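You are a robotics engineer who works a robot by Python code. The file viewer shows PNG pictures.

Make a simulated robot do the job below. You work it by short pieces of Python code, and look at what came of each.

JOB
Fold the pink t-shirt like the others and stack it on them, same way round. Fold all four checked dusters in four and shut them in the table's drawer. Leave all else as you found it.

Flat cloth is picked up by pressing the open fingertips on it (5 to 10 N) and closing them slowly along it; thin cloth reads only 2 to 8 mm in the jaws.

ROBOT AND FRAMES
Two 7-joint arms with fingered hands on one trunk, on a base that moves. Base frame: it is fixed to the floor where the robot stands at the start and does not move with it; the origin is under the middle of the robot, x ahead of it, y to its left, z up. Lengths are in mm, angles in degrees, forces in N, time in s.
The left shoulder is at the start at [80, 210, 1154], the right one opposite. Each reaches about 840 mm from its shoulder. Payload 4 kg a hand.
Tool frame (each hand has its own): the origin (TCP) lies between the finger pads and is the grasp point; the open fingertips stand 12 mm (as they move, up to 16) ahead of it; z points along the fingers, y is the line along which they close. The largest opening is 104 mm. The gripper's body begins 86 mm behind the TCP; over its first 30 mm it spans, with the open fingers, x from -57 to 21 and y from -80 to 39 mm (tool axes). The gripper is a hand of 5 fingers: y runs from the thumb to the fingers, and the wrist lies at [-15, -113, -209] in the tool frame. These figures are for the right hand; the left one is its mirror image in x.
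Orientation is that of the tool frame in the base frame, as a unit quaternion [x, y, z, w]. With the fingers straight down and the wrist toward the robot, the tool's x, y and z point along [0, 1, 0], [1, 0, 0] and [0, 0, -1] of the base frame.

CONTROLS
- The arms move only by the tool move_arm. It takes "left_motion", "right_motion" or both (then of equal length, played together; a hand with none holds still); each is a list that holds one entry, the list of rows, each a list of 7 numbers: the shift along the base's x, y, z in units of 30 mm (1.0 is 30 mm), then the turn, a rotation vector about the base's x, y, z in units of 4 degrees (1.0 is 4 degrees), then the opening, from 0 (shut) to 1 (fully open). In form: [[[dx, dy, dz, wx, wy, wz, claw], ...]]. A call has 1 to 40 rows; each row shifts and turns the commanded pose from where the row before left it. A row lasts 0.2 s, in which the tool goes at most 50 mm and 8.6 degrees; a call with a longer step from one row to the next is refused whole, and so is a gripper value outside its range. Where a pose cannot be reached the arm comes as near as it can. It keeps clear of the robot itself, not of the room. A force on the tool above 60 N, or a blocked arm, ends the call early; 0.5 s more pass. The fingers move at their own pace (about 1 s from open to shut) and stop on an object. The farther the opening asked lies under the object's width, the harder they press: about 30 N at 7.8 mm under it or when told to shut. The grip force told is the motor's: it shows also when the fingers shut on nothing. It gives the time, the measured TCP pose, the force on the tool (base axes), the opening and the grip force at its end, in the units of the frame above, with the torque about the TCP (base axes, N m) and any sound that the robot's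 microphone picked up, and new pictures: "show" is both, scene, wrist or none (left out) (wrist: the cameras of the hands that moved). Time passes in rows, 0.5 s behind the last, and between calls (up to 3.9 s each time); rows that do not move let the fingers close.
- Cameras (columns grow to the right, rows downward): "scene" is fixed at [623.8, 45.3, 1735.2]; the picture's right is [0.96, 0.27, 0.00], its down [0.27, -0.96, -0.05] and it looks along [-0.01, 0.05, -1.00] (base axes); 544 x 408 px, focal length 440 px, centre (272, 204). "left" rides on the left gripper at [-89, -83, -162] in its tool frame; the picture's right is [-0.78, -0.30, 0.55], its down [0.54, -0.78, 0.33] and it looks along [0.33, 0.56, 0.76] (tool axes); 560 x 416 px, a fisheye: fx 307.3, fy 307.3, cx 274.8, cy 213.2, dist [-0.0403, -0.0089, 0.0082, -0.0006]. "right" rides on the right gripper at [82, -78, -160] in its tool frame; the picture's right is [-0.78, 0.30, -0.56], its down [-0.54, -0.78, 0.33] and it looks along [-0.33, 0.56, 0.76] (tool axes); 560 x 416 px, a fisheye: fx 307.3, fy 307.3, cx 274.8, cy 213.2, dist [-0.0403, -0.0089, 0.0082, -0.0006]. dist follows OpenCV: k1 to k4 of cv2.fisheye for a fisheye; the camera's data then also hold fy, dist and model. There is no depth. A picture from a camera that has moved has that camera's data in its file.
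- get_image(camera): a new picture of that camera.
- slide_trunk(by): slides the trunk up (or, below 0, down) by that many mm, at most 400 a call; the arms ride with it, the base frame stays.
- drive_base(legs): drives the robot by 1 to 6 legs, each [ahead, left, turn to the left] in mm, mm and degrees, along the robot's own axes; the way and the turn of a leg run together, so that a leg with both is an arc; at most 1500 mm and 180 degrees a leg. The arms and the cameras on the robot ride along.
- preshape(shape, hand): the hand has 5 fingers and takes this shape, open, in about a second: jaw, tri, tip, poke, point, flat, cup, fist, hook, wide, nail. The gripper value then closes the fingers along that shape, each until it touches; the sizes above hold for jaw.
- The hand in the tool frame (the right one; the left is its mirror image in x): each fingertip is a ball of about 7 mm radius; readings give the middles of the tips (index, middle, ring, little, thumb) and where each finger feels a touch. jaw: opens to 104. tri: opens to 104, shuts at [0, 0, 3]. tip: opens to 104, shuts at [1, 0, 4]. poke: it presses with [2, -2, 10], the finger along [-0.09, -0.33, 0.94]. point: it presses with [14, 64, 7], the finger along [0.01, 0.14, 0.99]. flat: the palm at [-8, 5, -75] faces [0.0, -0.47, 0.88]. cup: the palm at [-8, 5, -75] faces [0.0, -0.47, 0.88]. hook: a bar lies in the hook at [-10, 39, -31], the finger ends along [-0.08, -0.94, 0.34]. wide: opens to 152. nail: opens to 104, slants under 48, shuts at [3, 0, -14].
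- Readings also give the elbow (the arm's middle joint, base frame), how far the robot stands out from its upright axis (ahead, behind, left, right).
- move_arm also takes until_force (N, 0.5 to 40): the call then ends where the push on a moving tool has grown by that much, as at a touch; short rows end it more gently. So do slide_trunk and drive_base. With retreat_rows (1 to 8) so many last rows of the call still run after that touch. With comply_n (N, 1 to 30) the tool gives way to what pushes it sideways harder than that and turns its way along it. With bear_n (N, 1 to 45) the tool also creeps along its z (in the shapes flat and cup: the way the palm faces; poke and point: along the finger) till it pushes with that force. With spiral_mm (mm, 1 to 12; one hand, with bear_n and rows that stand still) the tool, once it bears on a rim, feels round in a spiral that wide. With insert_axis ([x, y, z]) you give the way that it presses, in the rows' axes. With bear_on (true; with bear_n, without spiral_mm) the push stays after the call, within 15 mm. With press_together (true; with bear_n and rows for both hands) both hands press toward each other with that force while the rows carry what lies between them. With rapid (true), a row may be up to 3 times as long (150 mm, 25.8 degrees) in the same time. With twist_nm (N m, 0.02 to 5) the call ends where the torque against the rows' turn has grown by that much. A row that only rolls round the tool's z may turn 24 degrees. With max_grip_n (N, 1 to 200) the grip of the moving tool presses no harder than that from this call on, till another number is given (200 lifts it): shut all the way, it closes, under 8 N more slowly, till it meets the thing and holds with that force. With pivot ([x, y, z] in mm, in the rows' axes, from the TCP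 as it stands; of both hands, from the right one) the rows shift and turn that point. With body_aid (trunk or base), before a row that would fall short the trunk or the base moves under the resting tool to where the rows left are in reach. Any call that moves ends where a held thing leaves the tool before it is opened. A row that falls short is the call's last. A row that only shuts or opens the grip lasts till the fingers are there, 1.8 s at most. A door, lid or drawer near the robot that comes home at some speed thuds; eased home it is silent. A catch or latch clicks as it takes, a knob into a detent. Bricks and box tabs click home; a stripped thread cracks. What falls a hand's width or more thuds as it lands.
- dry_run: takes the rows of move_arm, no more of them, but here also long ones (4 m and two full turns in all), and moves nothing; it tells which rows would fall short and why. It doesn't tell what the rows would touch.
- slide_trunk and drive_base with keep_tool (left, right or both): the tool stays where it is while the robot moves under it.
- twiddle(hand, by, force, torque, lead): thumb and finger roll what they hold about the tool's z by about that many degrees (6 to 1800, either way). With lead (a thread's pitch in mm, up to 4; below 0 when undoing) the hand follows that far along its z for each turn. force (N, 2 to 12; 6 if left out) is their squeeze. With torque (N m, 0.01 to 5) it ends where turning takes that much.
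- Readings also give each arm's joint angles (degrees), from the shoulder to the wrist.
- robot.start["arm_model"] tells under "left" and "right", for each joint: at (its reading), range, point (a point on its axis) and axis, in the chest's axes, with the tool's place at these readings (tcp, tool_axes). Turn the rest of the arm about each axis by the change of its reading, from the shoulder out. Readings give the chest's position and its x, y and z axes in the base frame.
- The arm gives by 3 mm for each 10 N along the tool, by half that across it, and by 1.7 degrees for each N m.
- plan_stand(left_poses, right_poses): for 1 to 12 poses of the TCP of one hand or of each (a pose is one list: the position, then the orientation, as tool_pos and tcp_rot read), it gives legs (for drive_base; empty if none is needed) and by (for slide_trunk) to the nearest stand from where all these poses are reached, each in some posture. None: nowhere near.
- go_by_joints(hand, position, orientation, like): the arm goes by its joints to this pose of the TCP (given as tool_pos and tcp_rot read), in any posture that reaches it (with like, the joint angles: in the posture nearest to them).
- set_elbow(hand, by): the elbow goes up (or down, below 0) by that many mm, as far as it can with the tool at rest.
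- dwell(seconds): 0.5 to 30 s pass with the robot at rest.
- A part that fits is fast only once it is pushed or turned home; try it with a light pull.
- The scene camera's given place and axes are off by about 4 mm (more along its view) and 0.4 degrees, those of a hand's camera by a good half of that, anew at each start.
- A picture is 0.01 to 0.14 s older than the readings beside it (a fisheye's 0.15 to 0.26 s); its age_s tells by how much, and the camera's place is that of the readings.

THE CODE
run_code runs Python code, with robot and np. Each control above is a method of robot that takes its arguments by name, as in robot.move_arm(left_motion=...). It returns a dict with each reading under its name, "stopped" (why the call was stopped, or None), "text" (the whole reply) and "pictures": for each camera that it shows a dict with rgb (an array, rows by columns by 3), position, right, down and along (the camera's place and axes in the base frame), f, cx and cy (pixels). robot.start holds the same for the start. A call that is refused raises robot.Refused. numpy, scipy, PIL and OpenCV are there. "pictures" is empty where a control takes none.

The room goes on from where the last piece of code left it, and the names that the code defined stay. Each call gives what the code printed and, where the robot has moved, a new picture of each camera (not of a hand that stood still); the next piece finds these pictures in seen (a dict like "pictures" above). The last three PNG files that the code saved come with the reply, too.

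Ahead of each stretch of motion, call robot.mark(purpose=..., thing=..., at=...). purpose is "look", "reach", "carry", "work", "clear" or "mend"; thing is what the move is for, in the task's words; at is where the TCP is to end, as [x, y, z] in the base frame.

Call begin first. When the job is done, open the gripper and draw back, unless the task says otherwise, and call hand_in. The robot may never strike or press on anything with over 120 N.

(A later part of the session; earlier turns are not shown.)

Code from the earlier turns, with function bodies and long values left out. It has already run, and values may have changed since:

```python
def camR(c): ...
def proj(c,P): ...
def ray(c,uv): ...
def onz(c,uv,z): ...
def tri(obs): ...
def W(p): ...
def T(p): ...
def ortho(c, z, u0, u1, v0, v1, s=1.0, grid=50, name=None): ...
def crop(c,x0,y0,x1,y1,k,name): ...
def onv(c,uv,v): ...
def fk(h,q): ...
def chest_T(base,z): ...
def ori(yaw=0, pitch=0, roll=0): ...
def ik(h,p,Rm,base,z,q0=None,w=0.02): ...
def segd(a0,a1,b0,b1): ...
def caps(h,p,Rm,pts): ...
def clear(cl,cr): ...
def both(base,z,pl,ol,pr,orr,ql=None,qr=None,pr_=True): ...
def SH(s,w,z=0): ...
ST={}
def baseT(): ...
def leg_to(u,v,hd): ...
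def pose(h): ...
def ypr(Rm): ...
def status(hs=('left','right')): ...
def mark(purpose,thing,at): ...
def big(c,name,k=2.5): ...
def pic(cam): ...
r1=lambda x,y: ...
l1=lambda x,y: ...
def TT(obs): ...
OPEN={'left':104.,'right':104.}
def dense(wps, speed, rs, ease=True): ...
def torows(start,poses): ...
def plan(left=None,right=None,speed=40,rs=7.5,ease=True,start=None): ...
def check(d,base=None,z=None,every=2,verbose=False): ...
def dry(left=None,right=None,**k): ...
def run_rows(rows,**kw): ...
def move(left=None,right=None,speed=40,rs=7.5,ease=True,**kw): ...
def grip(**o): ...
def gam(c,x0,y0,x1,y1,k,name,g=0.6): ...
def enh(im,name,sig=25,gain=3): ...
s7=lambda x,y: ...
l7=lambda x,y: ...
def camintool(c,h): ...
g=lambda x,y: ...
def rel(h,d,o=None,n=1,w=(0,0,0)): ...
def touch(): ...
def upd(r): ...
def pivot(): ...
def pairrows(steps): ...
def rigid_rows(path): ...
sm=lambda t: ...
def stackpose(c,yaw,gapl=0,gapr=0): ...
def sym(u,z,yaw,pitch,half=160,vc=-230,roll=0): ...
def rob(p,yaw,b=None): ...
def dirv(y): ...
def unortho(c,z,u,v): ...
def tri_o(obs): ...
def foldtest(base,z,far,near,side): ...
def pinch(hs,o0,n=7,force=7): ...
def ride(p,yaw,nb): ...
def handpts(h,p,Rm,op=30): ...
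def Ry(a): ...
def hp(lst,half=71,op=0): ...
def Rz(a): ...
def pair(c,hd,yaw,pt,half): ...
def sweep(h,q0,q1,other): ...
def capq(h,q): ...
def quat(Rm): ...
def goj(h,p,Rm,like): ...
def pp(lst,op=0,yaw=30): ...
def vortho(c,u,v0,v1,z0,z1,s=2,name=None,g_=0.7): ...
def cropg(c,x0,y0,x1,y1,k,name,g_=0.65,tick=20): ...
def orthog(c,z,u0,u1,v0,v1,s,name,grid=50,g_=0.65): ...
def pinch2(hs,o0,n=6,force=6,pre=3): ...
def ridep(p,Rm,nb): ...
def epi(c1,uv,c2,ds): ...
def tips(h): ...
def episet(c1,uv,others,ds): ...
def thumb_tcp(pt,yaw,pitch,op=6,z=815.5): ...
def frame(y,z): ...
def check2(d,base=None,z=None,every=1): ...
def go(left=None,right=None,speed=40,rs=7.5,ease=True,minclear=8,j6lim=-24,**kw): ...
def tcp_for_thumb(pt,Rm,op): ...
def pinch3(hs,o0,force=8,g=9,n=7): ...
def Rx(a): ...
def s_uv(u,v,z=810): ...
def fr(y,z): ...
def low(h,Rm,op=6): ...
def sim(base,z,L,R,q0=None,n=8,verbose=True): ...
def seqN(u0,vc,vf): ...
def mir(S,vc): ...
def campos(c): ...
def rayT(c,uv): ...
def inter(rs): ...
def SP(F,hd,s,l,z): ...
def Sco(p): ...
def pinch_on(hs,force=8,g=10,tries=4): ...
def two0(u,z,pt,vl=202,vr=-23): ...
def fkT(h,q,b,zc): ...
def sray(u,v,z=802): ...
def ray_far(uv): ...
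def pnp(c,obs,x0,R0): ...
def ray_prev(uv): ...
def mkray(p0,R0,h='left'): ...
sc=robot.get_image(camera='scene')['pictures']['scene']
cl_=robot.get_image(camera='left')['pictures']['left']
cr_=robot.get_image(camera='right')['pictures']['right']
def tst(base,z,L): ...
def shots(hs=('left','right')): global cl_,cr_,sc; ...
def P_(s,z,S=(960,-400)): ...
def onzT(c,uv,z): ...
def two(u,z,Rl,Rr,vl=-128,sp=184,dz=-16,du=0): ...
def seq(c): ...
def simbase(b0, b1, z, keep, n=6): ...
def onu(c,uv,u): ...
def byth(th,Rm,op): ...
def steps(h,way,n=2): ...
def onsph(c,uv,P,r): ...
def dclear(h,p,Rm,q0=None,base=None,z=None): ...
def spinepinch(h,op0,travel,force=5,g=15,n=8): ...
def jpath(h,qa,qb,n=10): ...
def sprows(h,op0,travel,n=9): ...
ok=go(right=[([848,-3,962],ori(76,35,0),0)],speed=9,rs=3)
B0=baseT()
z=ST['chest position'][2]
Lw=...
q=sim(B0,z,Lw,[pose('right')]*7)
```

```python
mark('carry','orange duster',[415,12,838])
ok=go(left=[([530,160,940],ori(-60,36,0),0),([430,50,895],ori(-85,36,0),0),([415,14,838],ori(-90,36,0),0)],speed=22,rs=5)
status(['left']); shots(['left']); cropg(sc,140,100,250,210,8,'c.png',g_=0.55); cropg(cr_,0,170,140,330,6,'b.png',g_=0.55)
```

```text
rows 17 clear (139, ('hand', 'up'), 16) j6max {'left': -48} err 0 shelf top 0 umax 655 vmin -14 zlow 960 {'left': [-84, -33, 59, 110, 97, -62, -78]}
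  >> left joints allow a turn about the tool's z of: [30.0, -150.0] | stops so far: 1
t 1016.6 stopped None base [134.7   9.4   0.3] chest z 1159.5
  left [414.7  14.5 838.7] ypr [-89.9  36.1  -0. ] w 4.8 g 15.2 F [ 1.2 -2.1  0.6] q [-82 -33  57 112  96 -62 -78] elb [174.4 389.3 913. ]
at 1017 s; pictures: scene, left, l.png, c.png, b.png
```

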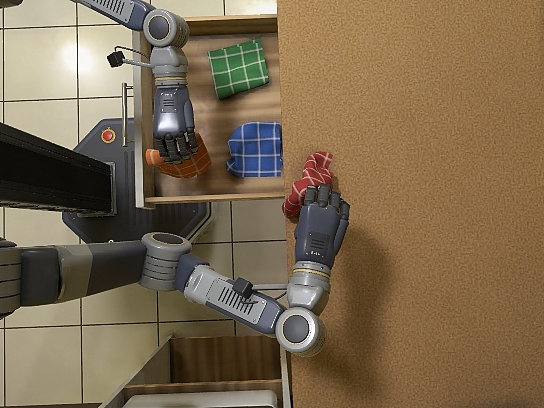

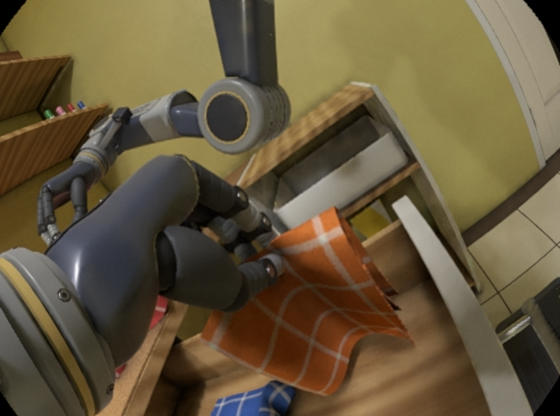

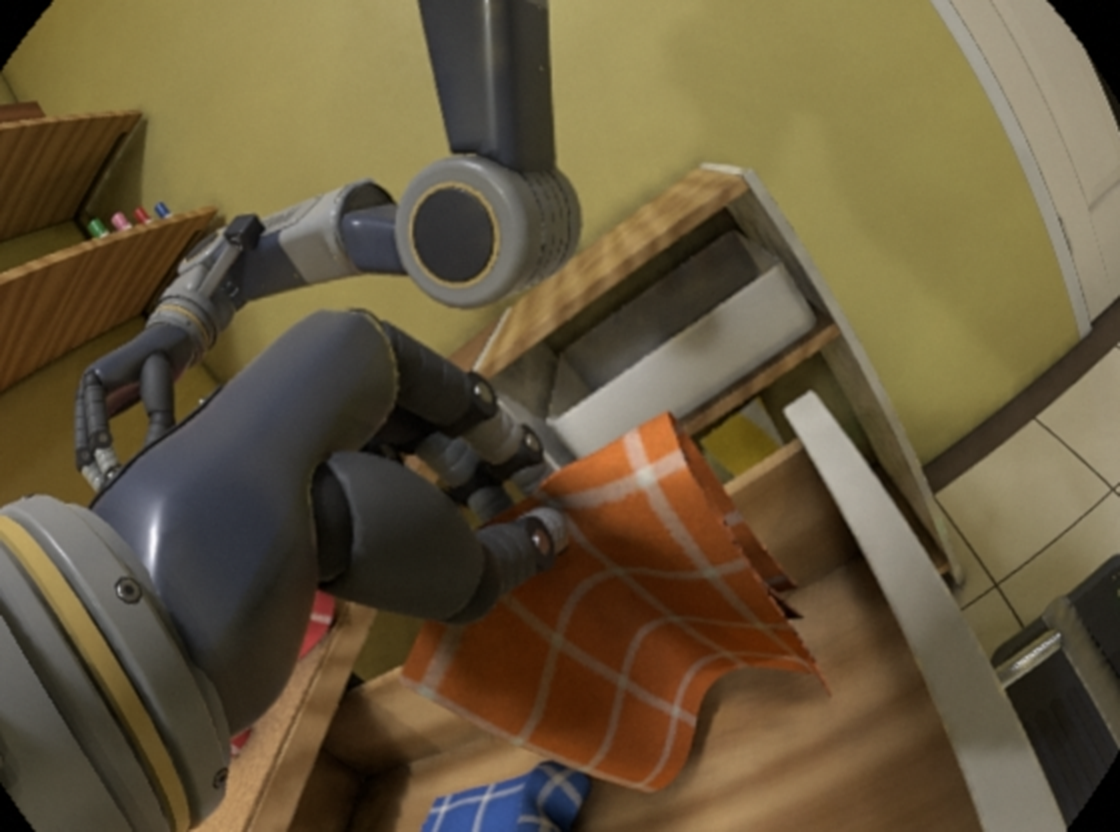

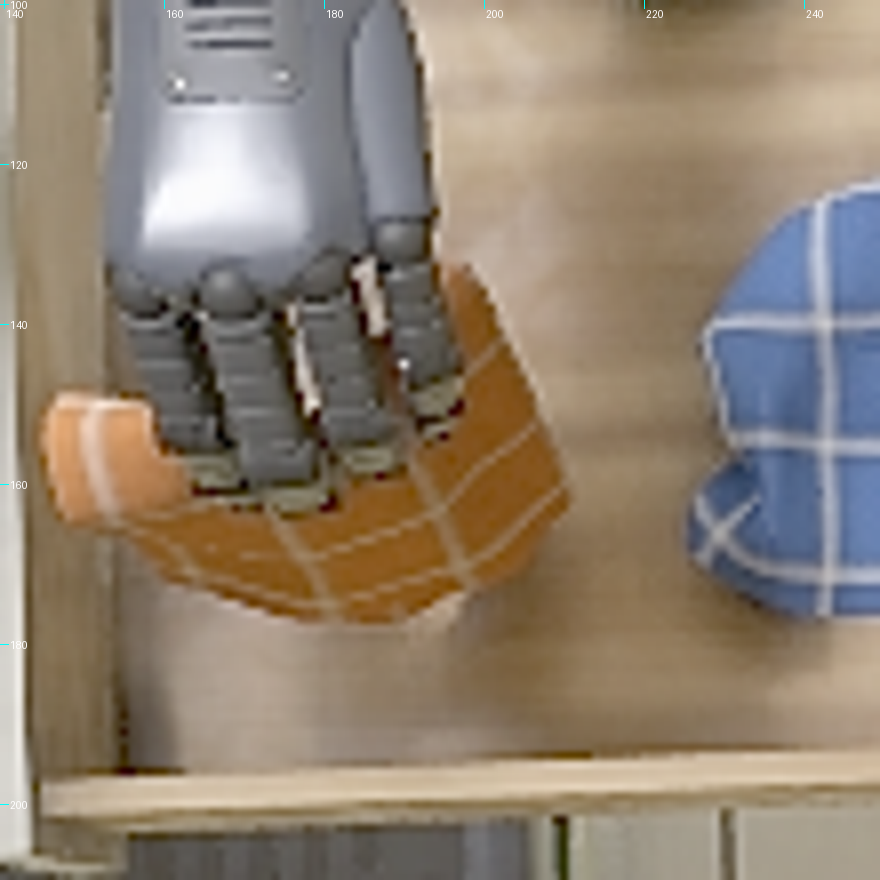

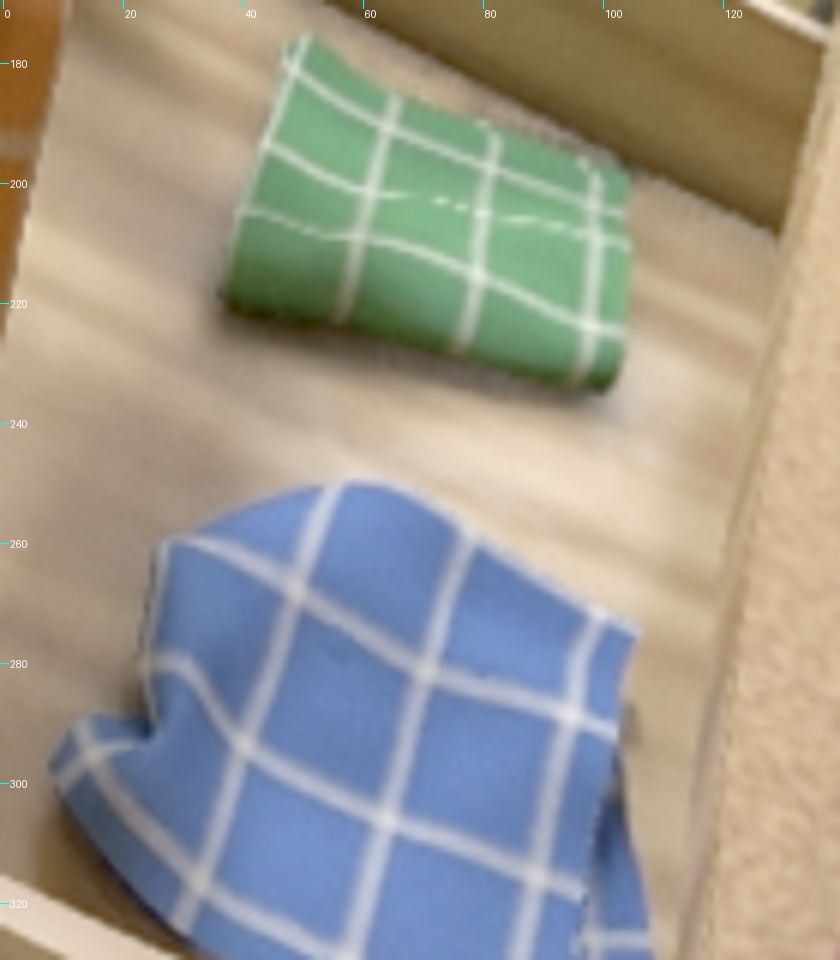

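```python
P=pose('left')[0]
print('fold-side low',onsph(cl_,(329,395),P,146),inter([rayT(cl_,(329,395)),rayT(sc,(210.5,161))]))
print('open corner low',onsph(cl_,(414,345),P,142),onsph(cl_,(400,308),P,135))
print('spine ends',onsph(cl_,(201,338),P,78),onsph(cl_,(336,207),P,60))
```

```text
fold-side low [array([355., 145., 864.]), array([452.,  36., 699.])] (array([465.3,  19.7, 675.7]), [0.8, 0.8])
open corner low [array([338., 133., 852.]), array([365.,  27., 706.])] [array([337., 124., 857.]), array([365., -11., 716.])]
spine ends [array([427.,  90., 856.]), array([487.,  36., 820.])] [array([355.,  15., 843.]), array([359.,  -6., 834.])]
at 1017 s; pictures: none, as the robot has not moved
```

```python
Rl=lambda pt: ori(-90,pt,0)
way=[([415,-12,830],Rl(37),0),([415,-8,817],Rl(37),0),([415,32,803],Rl(37),0),([415,70,776],Rl(35),0),([415,102,743],Rl(31),0),([415,128,713],Rl(28),0)]
print(dclear('left',*way[-1][:2])[0],dclear('left',[415,142,725],Rl(26))[0])
mark('carry','orange duster',[415,128,713])
ok=go(left=way,speed=12)
status(['left']); shots(['left']); cropg(sc,140,90,250,210,8,'c.png',g_=0.55)
```

```text
{'front': (25, 'cam'), 'Lwall': (34, 'wrist'), 'Rwall': (162, 'fing'), 'table': (158, 'wrist')} {'front': (42, 'cam'), 'Lwall': (45, 'wrist'), 'Rwall': (176, 'fing'), 'table': (158, 'wrist')}
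rows 20 clear (116, ('hand', 'up'), 2) j6max {'left': -59} err 0 shelf top 0 umax 482 vmin -40 zlow 1000000000 {'left': [-77, -38, 58, 89, 103, -70, -103]}
  >> left joints allow a turn about the tool's z of: [60.0, -60.0] | stops so far: 1
t 1021.8 stopped None base [134.7   9.4   0.3] chest z 1159.5
  left [415.  128.  712.8] ypr [-90.1  28.1  -0. ] w 4.8 g 15.1 F [ 2.2 -2.8  0.4] q [ -76  -38   56   90  103  -70 -103] elb [151.4 406.2 931. ]
at 1022 s; pictures: scene, left, s.png, l.png, c.png
```

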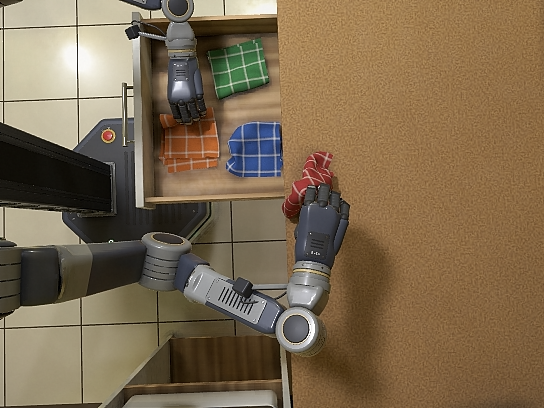

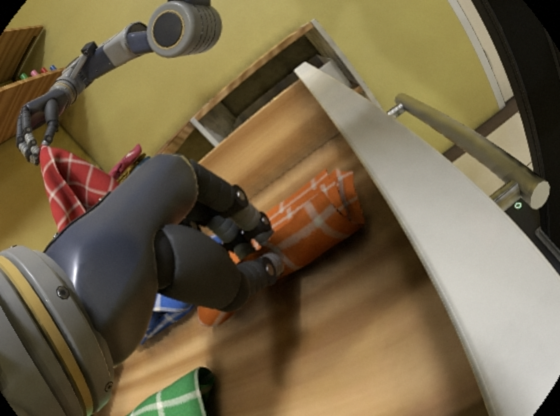

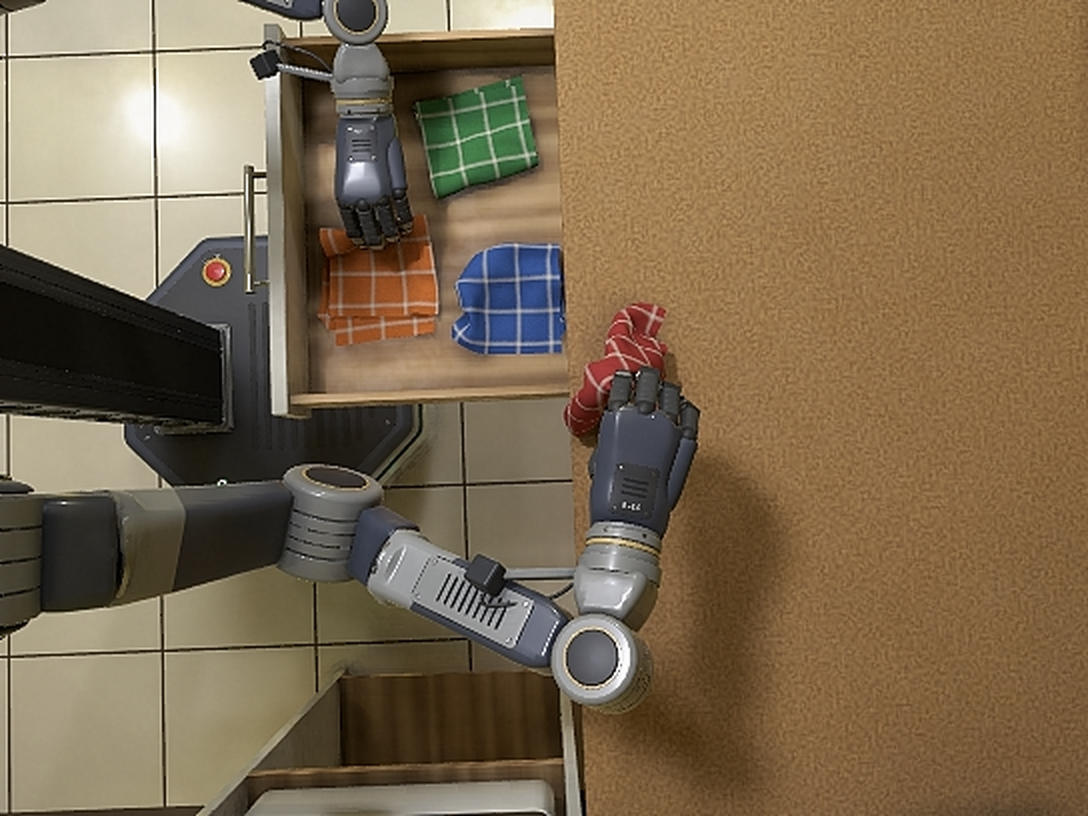

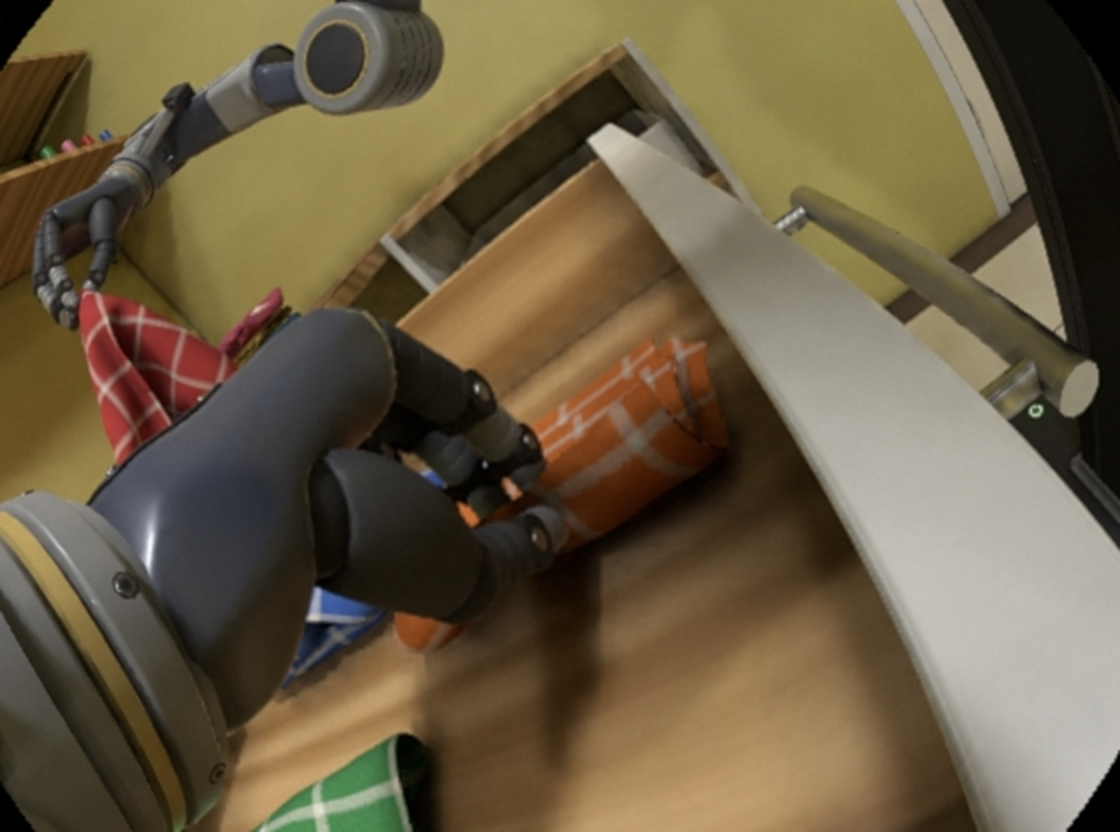

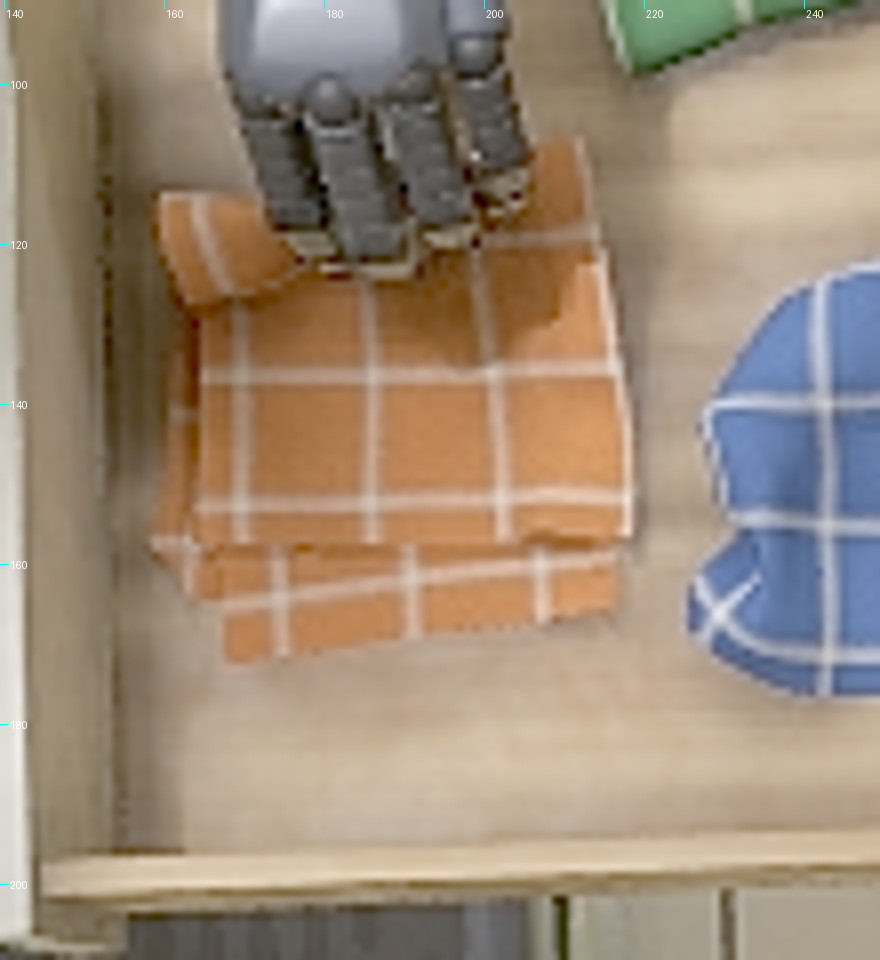

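```python
mark('clear','orange duster',[415,150,760])
p,Rf=pose('left')
rows=steps('left',[(p+[0,0,0],Rf,18),(p+[0,2,4],Rf,34)],2)+rel('left',[0,0,0],34,1)
upd(robot.move_arm(left_motion=[rows])); OPEN['left']=34
ok=go(left=[([415,145,730],Rl(24),34),([415,160,755],Rl(14),20)],speed=12)
status(['left']); shots(['left']); cropg(sc,140,90,250,210,8,'c.png',g_=0.55); orthog(cl_,686,320,520,-50,170,4,'a.png',grid=20)
```

```text
rows 6 clear (276, ('hand', 'up'), 5) j6max {'left': -68} err 0 shelf top 0 umax 482 vmin 0 zlow 1000000000 {'left': [-81, -47, 62, 105, 93, -68, -84]}
  >> left joints allow a turn about the tool's z of: [50.0, -250.0] | stops so far: 1
t 1025.4 stopped None base [134.7   9.4   0.3] chest z 1159.2
  left [415.4 160.5 755.2] ypr [-90.   14.1   0.1] w 17.9 g 0.0 F [ 1.9 -2.   0.6] q [-80 -48  60 106  93 -67 -84] elb [156.7 445.4 967. ]
at 1025 s; pictures: scene, left, l.png, c.png, a.png
```

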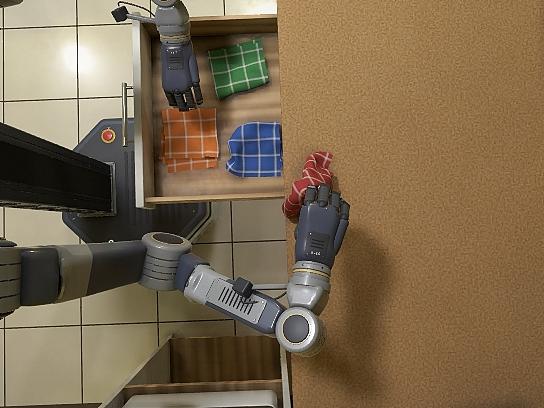

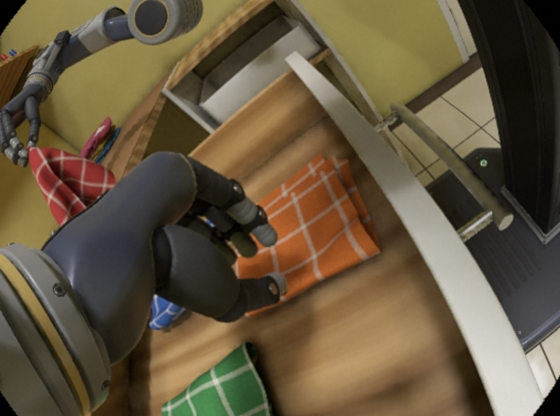

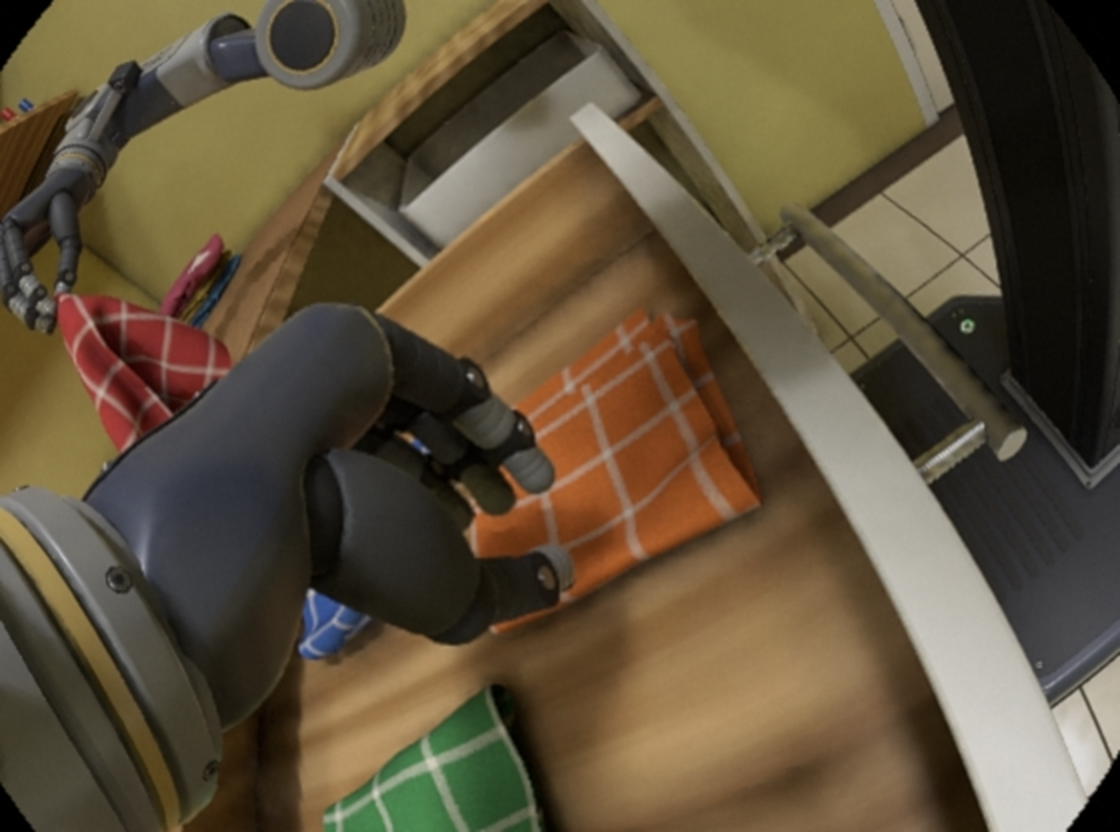

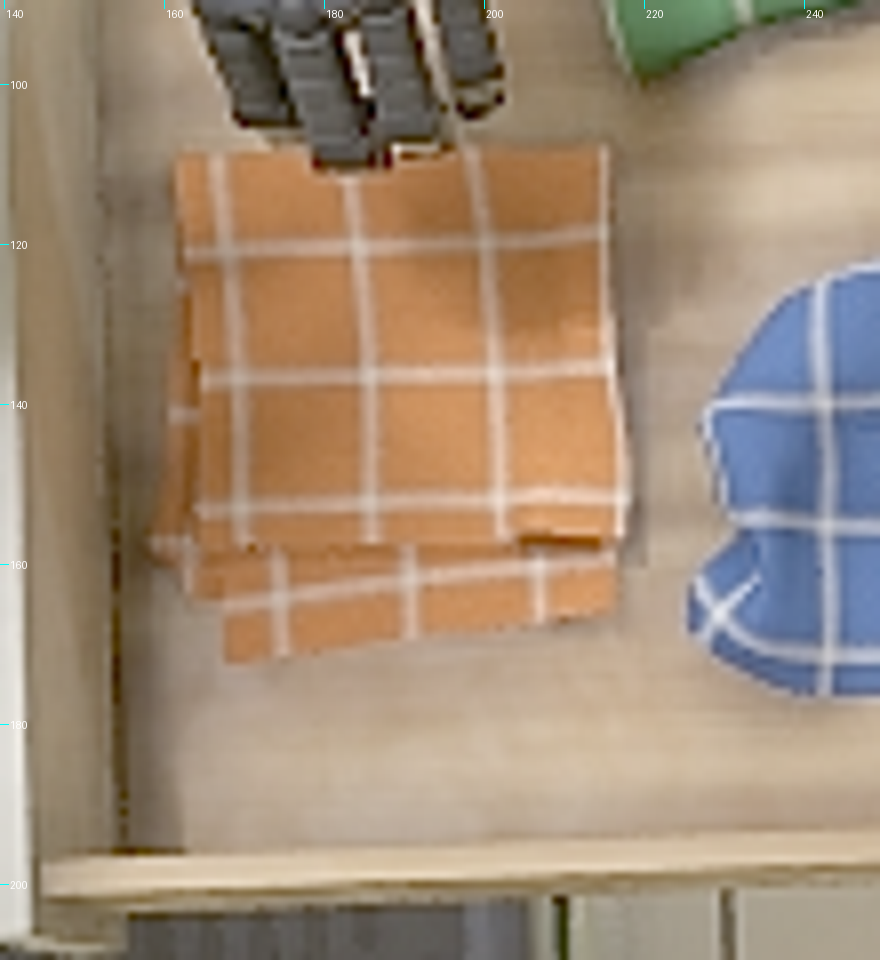

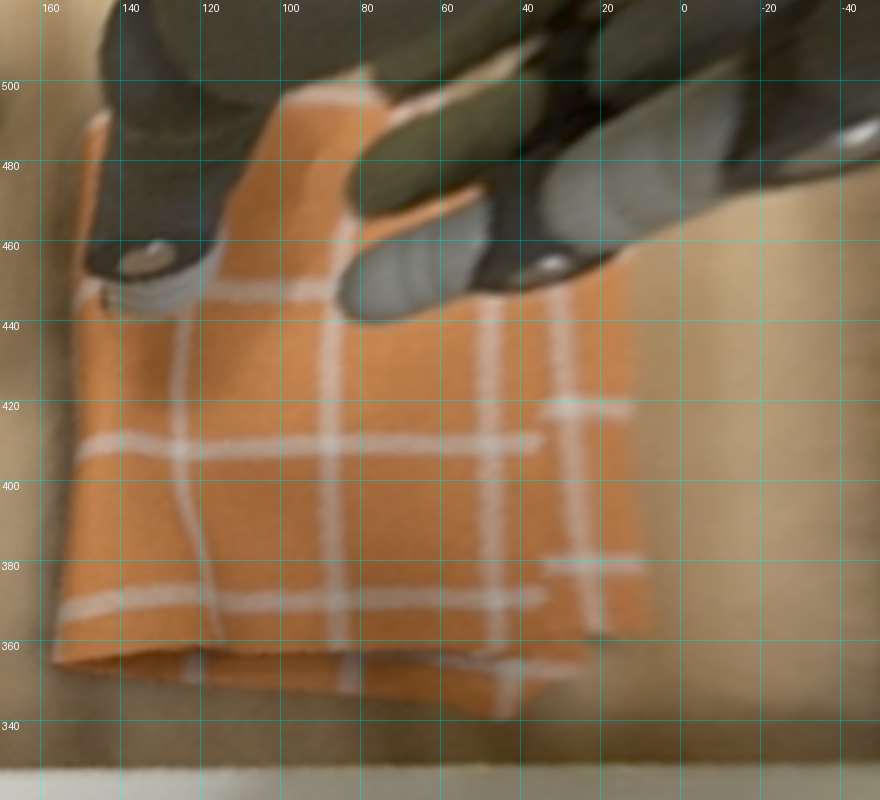

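```python
mark('mend','red duster: take the sagging edge',[610,70,880])
ok=go(left=[([450,160,850],ori(-80,25,0),26),([600,80,885],ori(-55,48,0),30)],speed=30)
status(['left']); shots(['left','right']); cropg(cl_,250,90,450,330,4,'a.png',g_=0.55)
```

```text
rows 11 clear (157, ('fing', 'fing'), 10) j6max {'left': -44} err 0 shelf top 0 umax 636 vmin 0 zlow 1000000000 {'left': [-91, -26, 81, 101, 102, -44, -76]}
  >> left joints allow a turn about the tool's z of: [20.0, -20.0] | stops so far: 1
t 1028.2 stopped None base [134.7   9.4   0.3] chest z 1159.7
  left [599.8  79.9 885.2] ypr [-54.8  47.9  -0.2] w 27.0 g 0.1 F [ 2.6 -0.  -0.1] q [-89 -25  79 102 101 -43 -75] elb [191.2 353.5 891. ]
at 1028 s; pictures: scene, left, l.png, r.png, a.png
```

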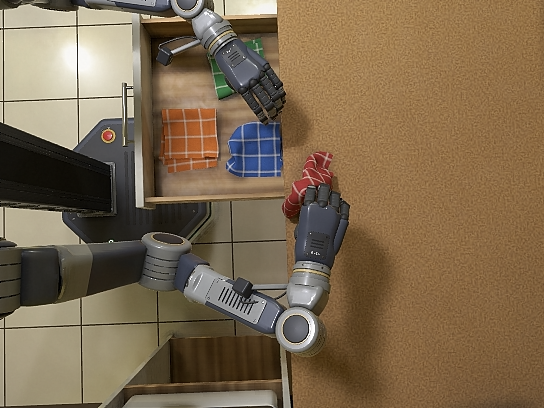

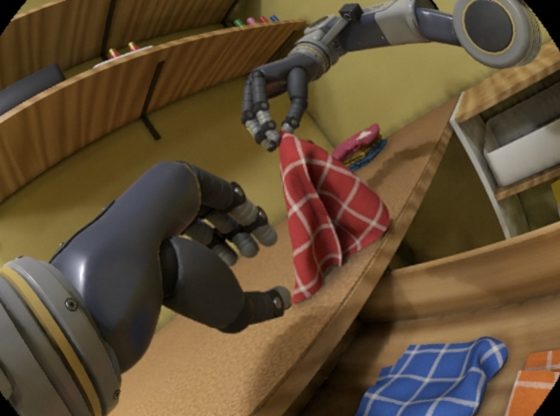

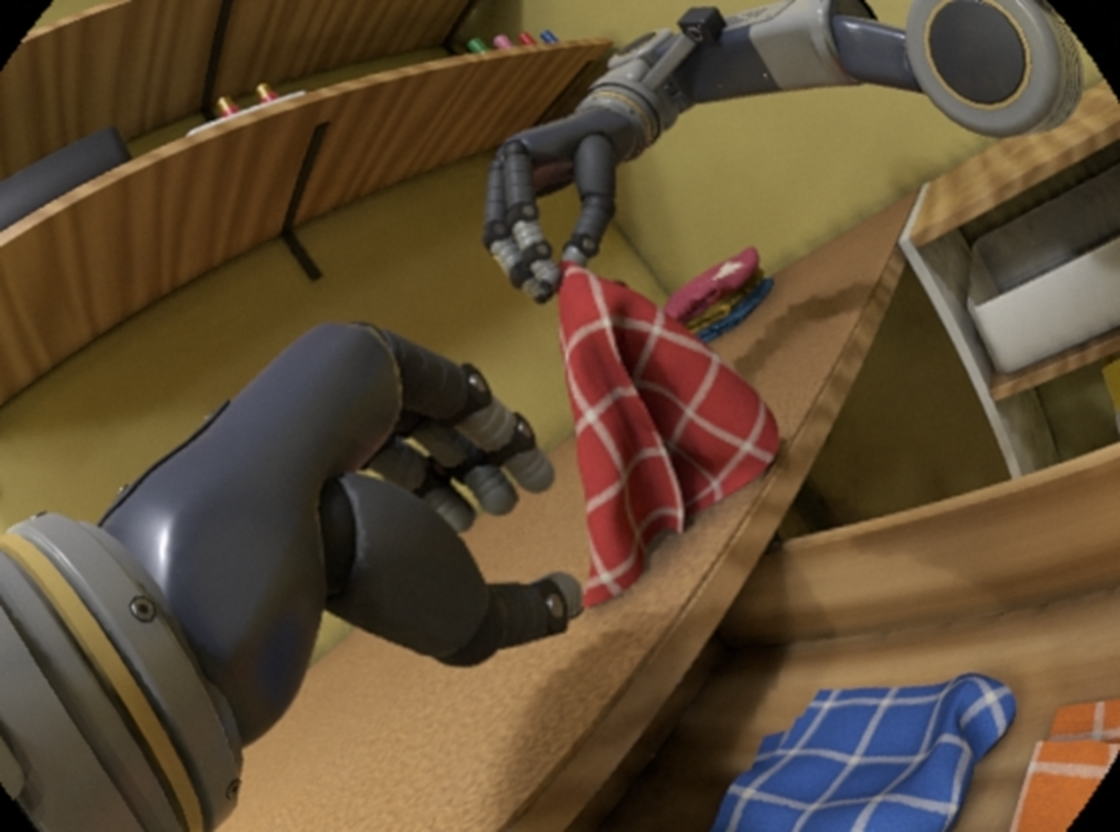

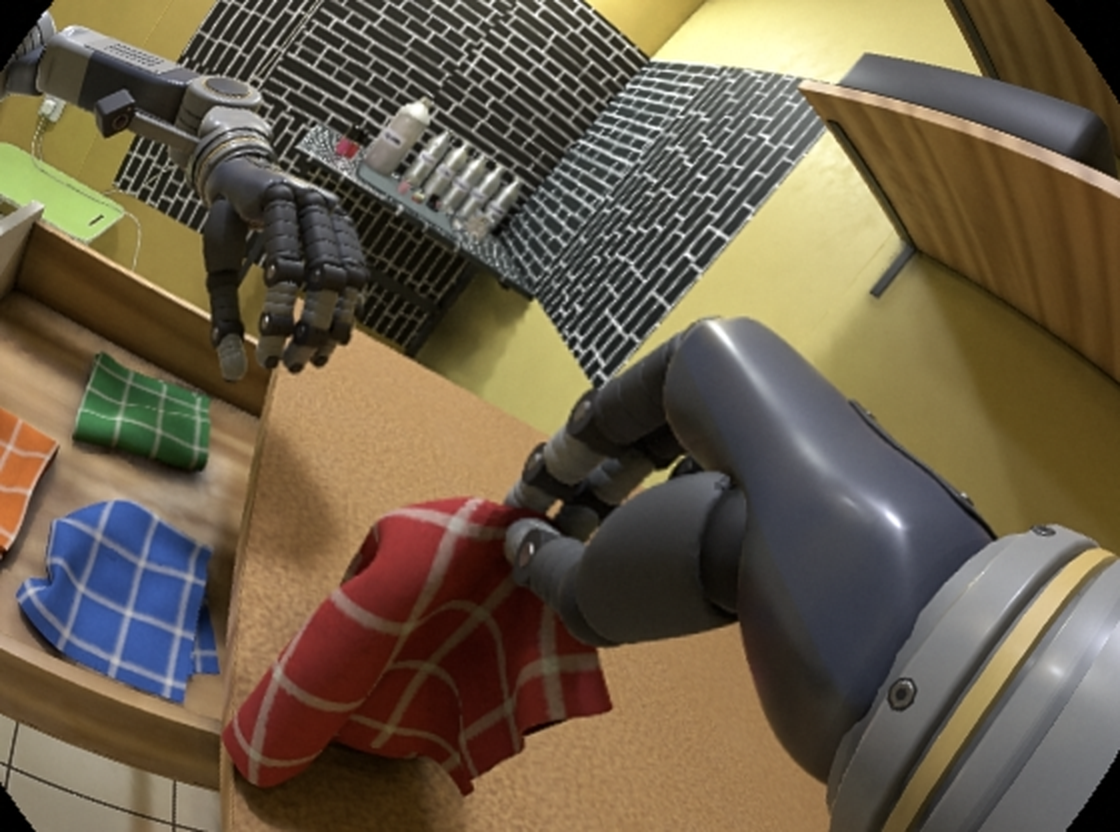

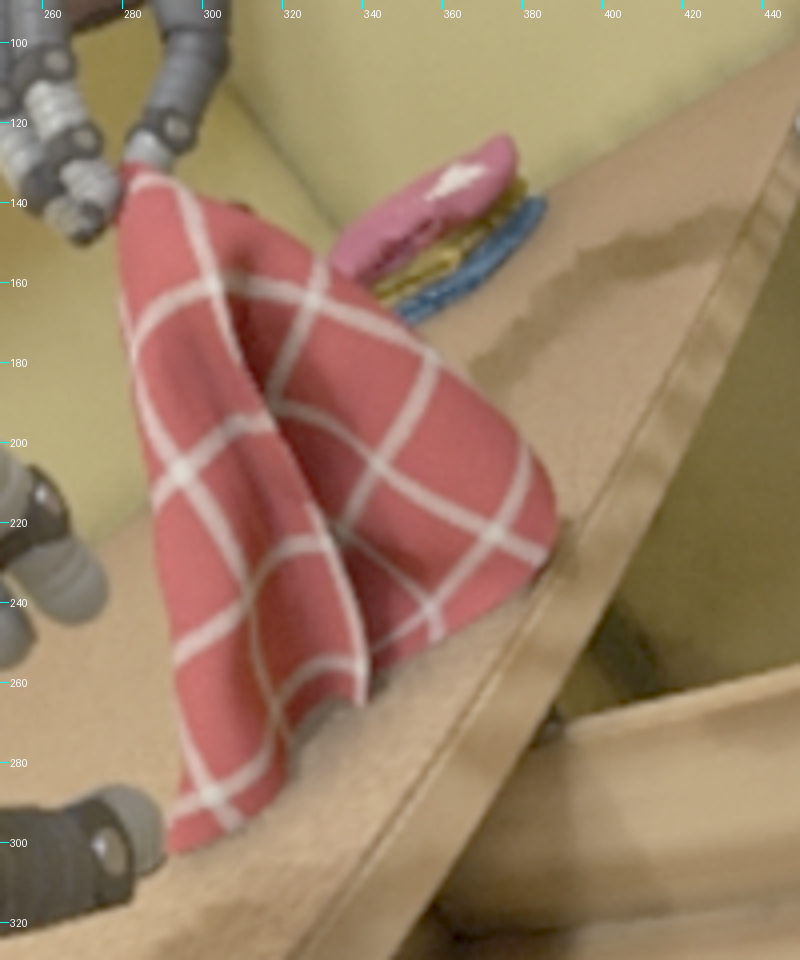

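```python
shots(['left','right']) if False else None
import inspect
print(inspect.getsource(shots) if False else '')
try:
    shots('lr')
except Exception as e:
    print('ERR',e)
print(status(['left','right']) if False else '')
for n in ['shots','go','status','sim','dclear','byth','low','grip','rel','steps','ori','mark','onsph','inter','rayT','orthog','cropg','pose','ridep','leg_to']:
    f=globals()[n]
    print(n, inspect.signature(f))
```

```text
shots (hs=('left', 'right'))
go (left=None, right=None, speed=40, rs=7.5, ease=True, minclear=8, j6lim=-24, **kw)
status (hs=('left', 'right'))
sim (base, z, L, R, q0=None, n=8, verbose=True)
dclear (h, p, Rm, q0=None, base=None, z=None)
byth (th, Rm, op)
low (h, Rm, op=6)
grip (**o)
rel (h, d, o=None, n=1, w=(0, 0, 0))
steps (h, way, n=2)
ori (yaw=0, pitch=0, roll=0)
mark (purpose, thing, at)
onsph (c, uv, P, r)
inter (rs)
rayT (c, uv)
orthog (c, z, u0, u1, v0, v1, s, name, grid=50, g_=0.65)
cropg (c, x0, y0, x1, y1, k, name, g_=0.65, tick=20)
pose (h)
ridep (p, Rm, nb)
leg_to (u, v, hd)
at 1028 s; pictures: s.png
```

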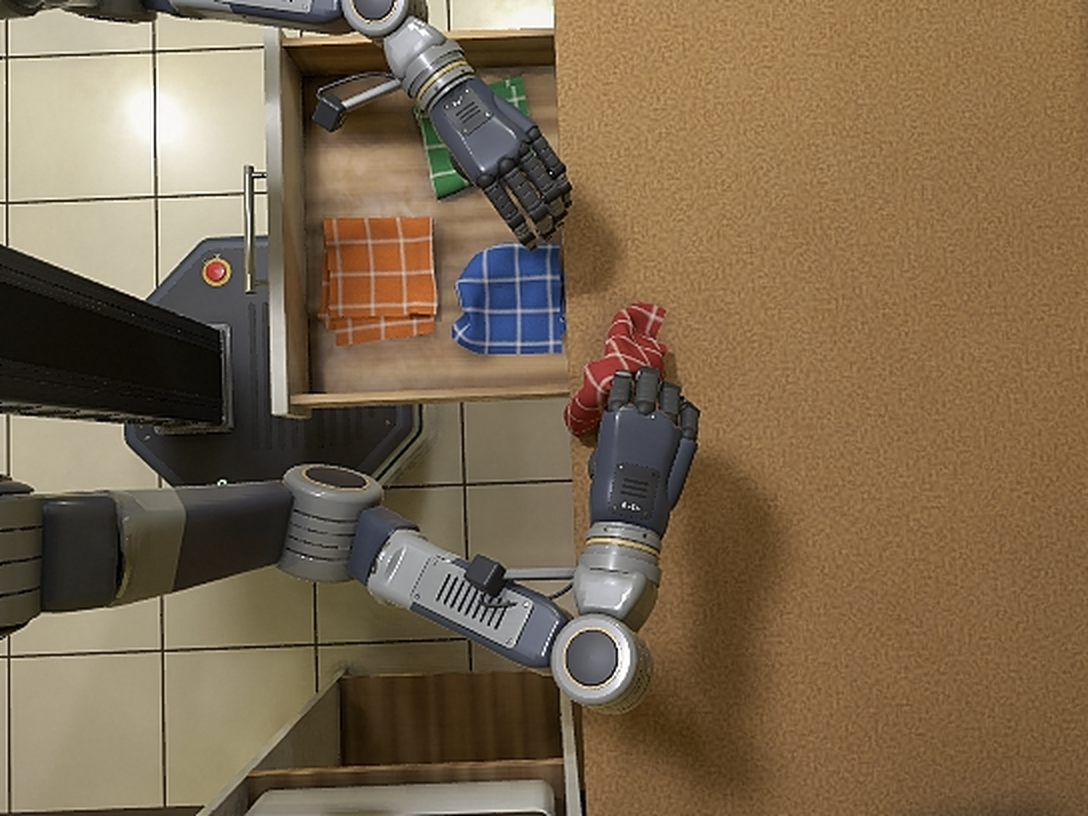

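```python
shots()
status()
print(pose('left')); print(pose('right'))
```

```text
t 1028.2 stopped None base [134.7   9.4   0.3] chest z 1159.7
  left [599.8  79.9 885.2] ypr [-54.8  47.9  -0.2] w 27.0 g 0.1 F [ 2.6 -0.  -0.1] q [-89 -25  79 102 101 -43 -75] elb [191.2 353.5 891. ]
  right [685.  -92.2 962.2] ypr [76.  35.2  0.2] w 3.1 g 14.6 F [-1.1  2.5 -0.8] q [   3   42   19   75   63 -105  -68] elb [ 404.8 -198.2  924. ]
(array([599.8,  79.9, 885.2]), array([[ 0.8,  0.4,  0.4],
       [ 0.6, -0.5, -0.6],
       [-0. ,  0.7, -0.7]]))
(array([685. , -92.2, 962.2]), array([[-1. ,  0.2,  0.1],
       [ 0.2,  0.8,  0.6],
       [ 0. ,  0.6, -0.8]]))
at 1028 s; pictures: s.png, l.png, r.png
```

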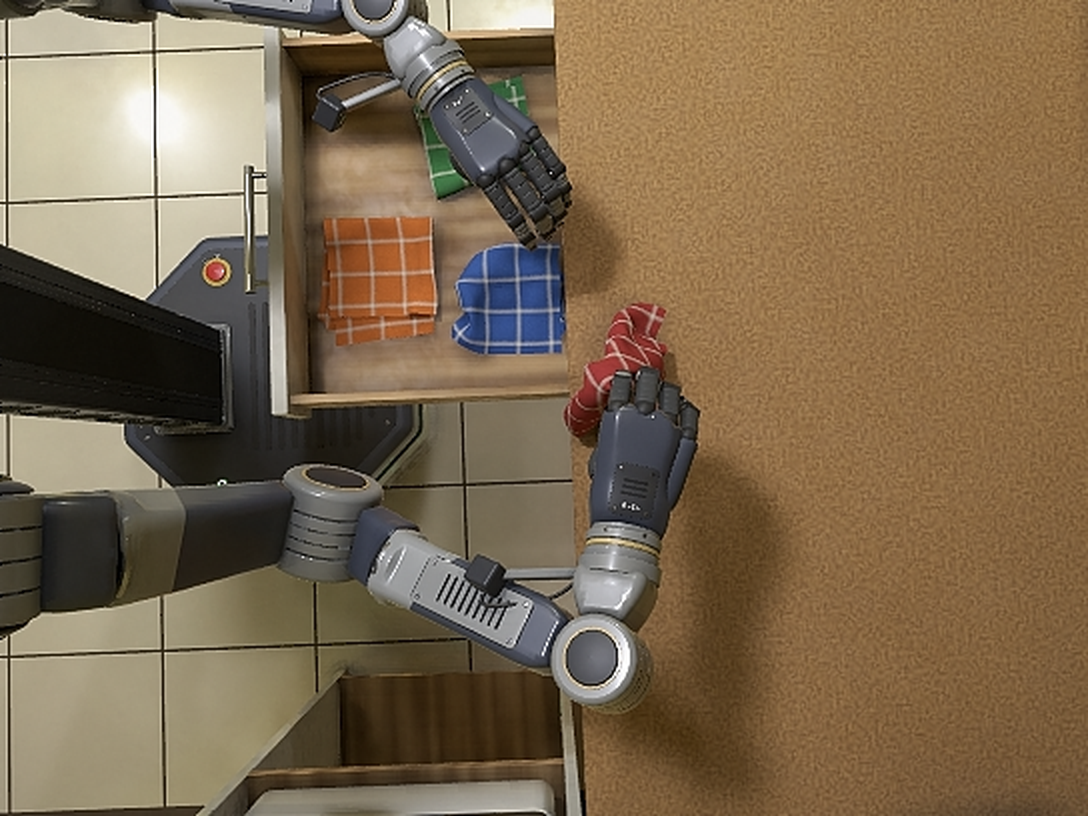

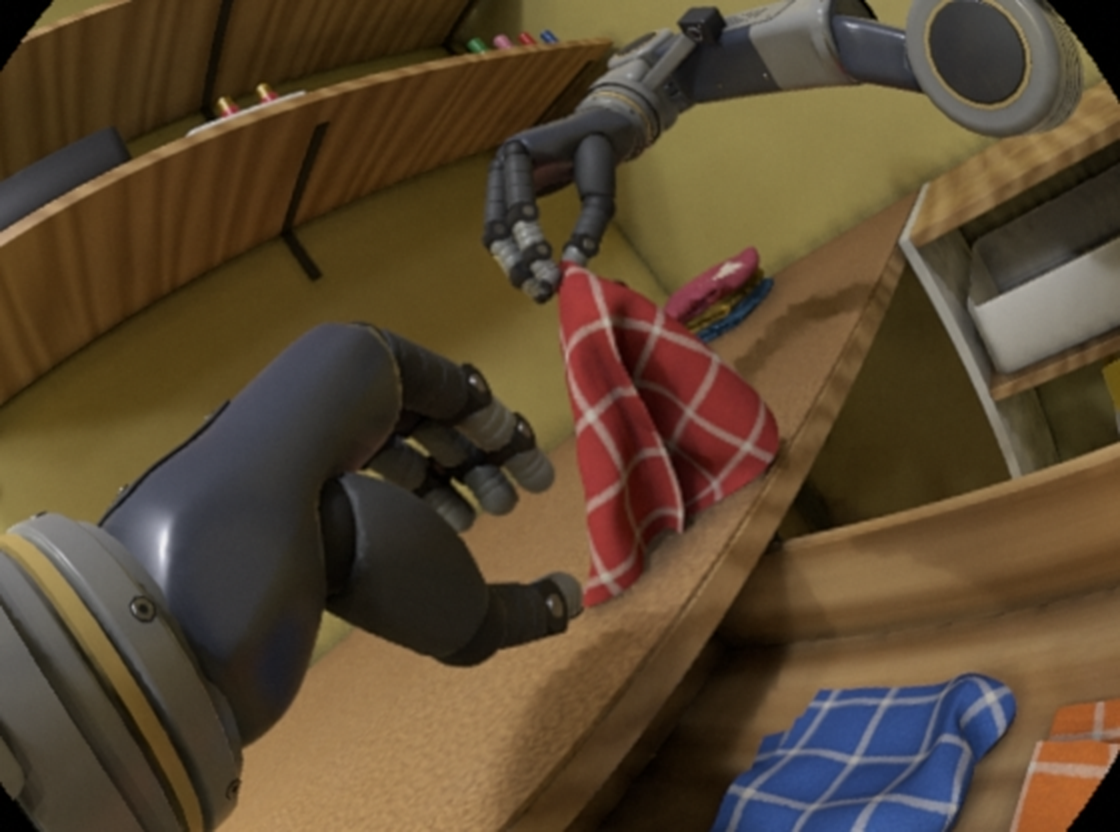

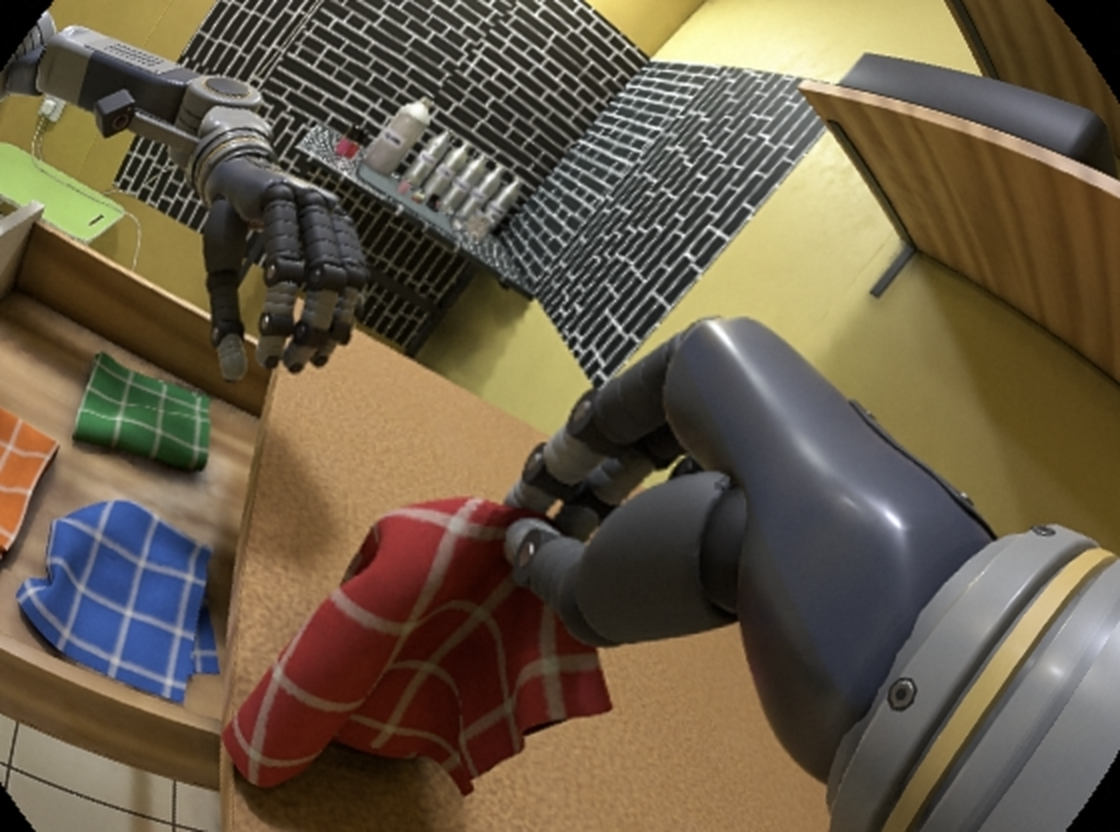

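```python
cropg(cl_,260,110,410,320,6,'a.png')
cropg(cr_,100,230,330,410,5,'b.png')
cropg(sc,270,140,360,230,10,'c.png')
```

```text
at 1028 s; pictures: a.png, b.png, c.png
```

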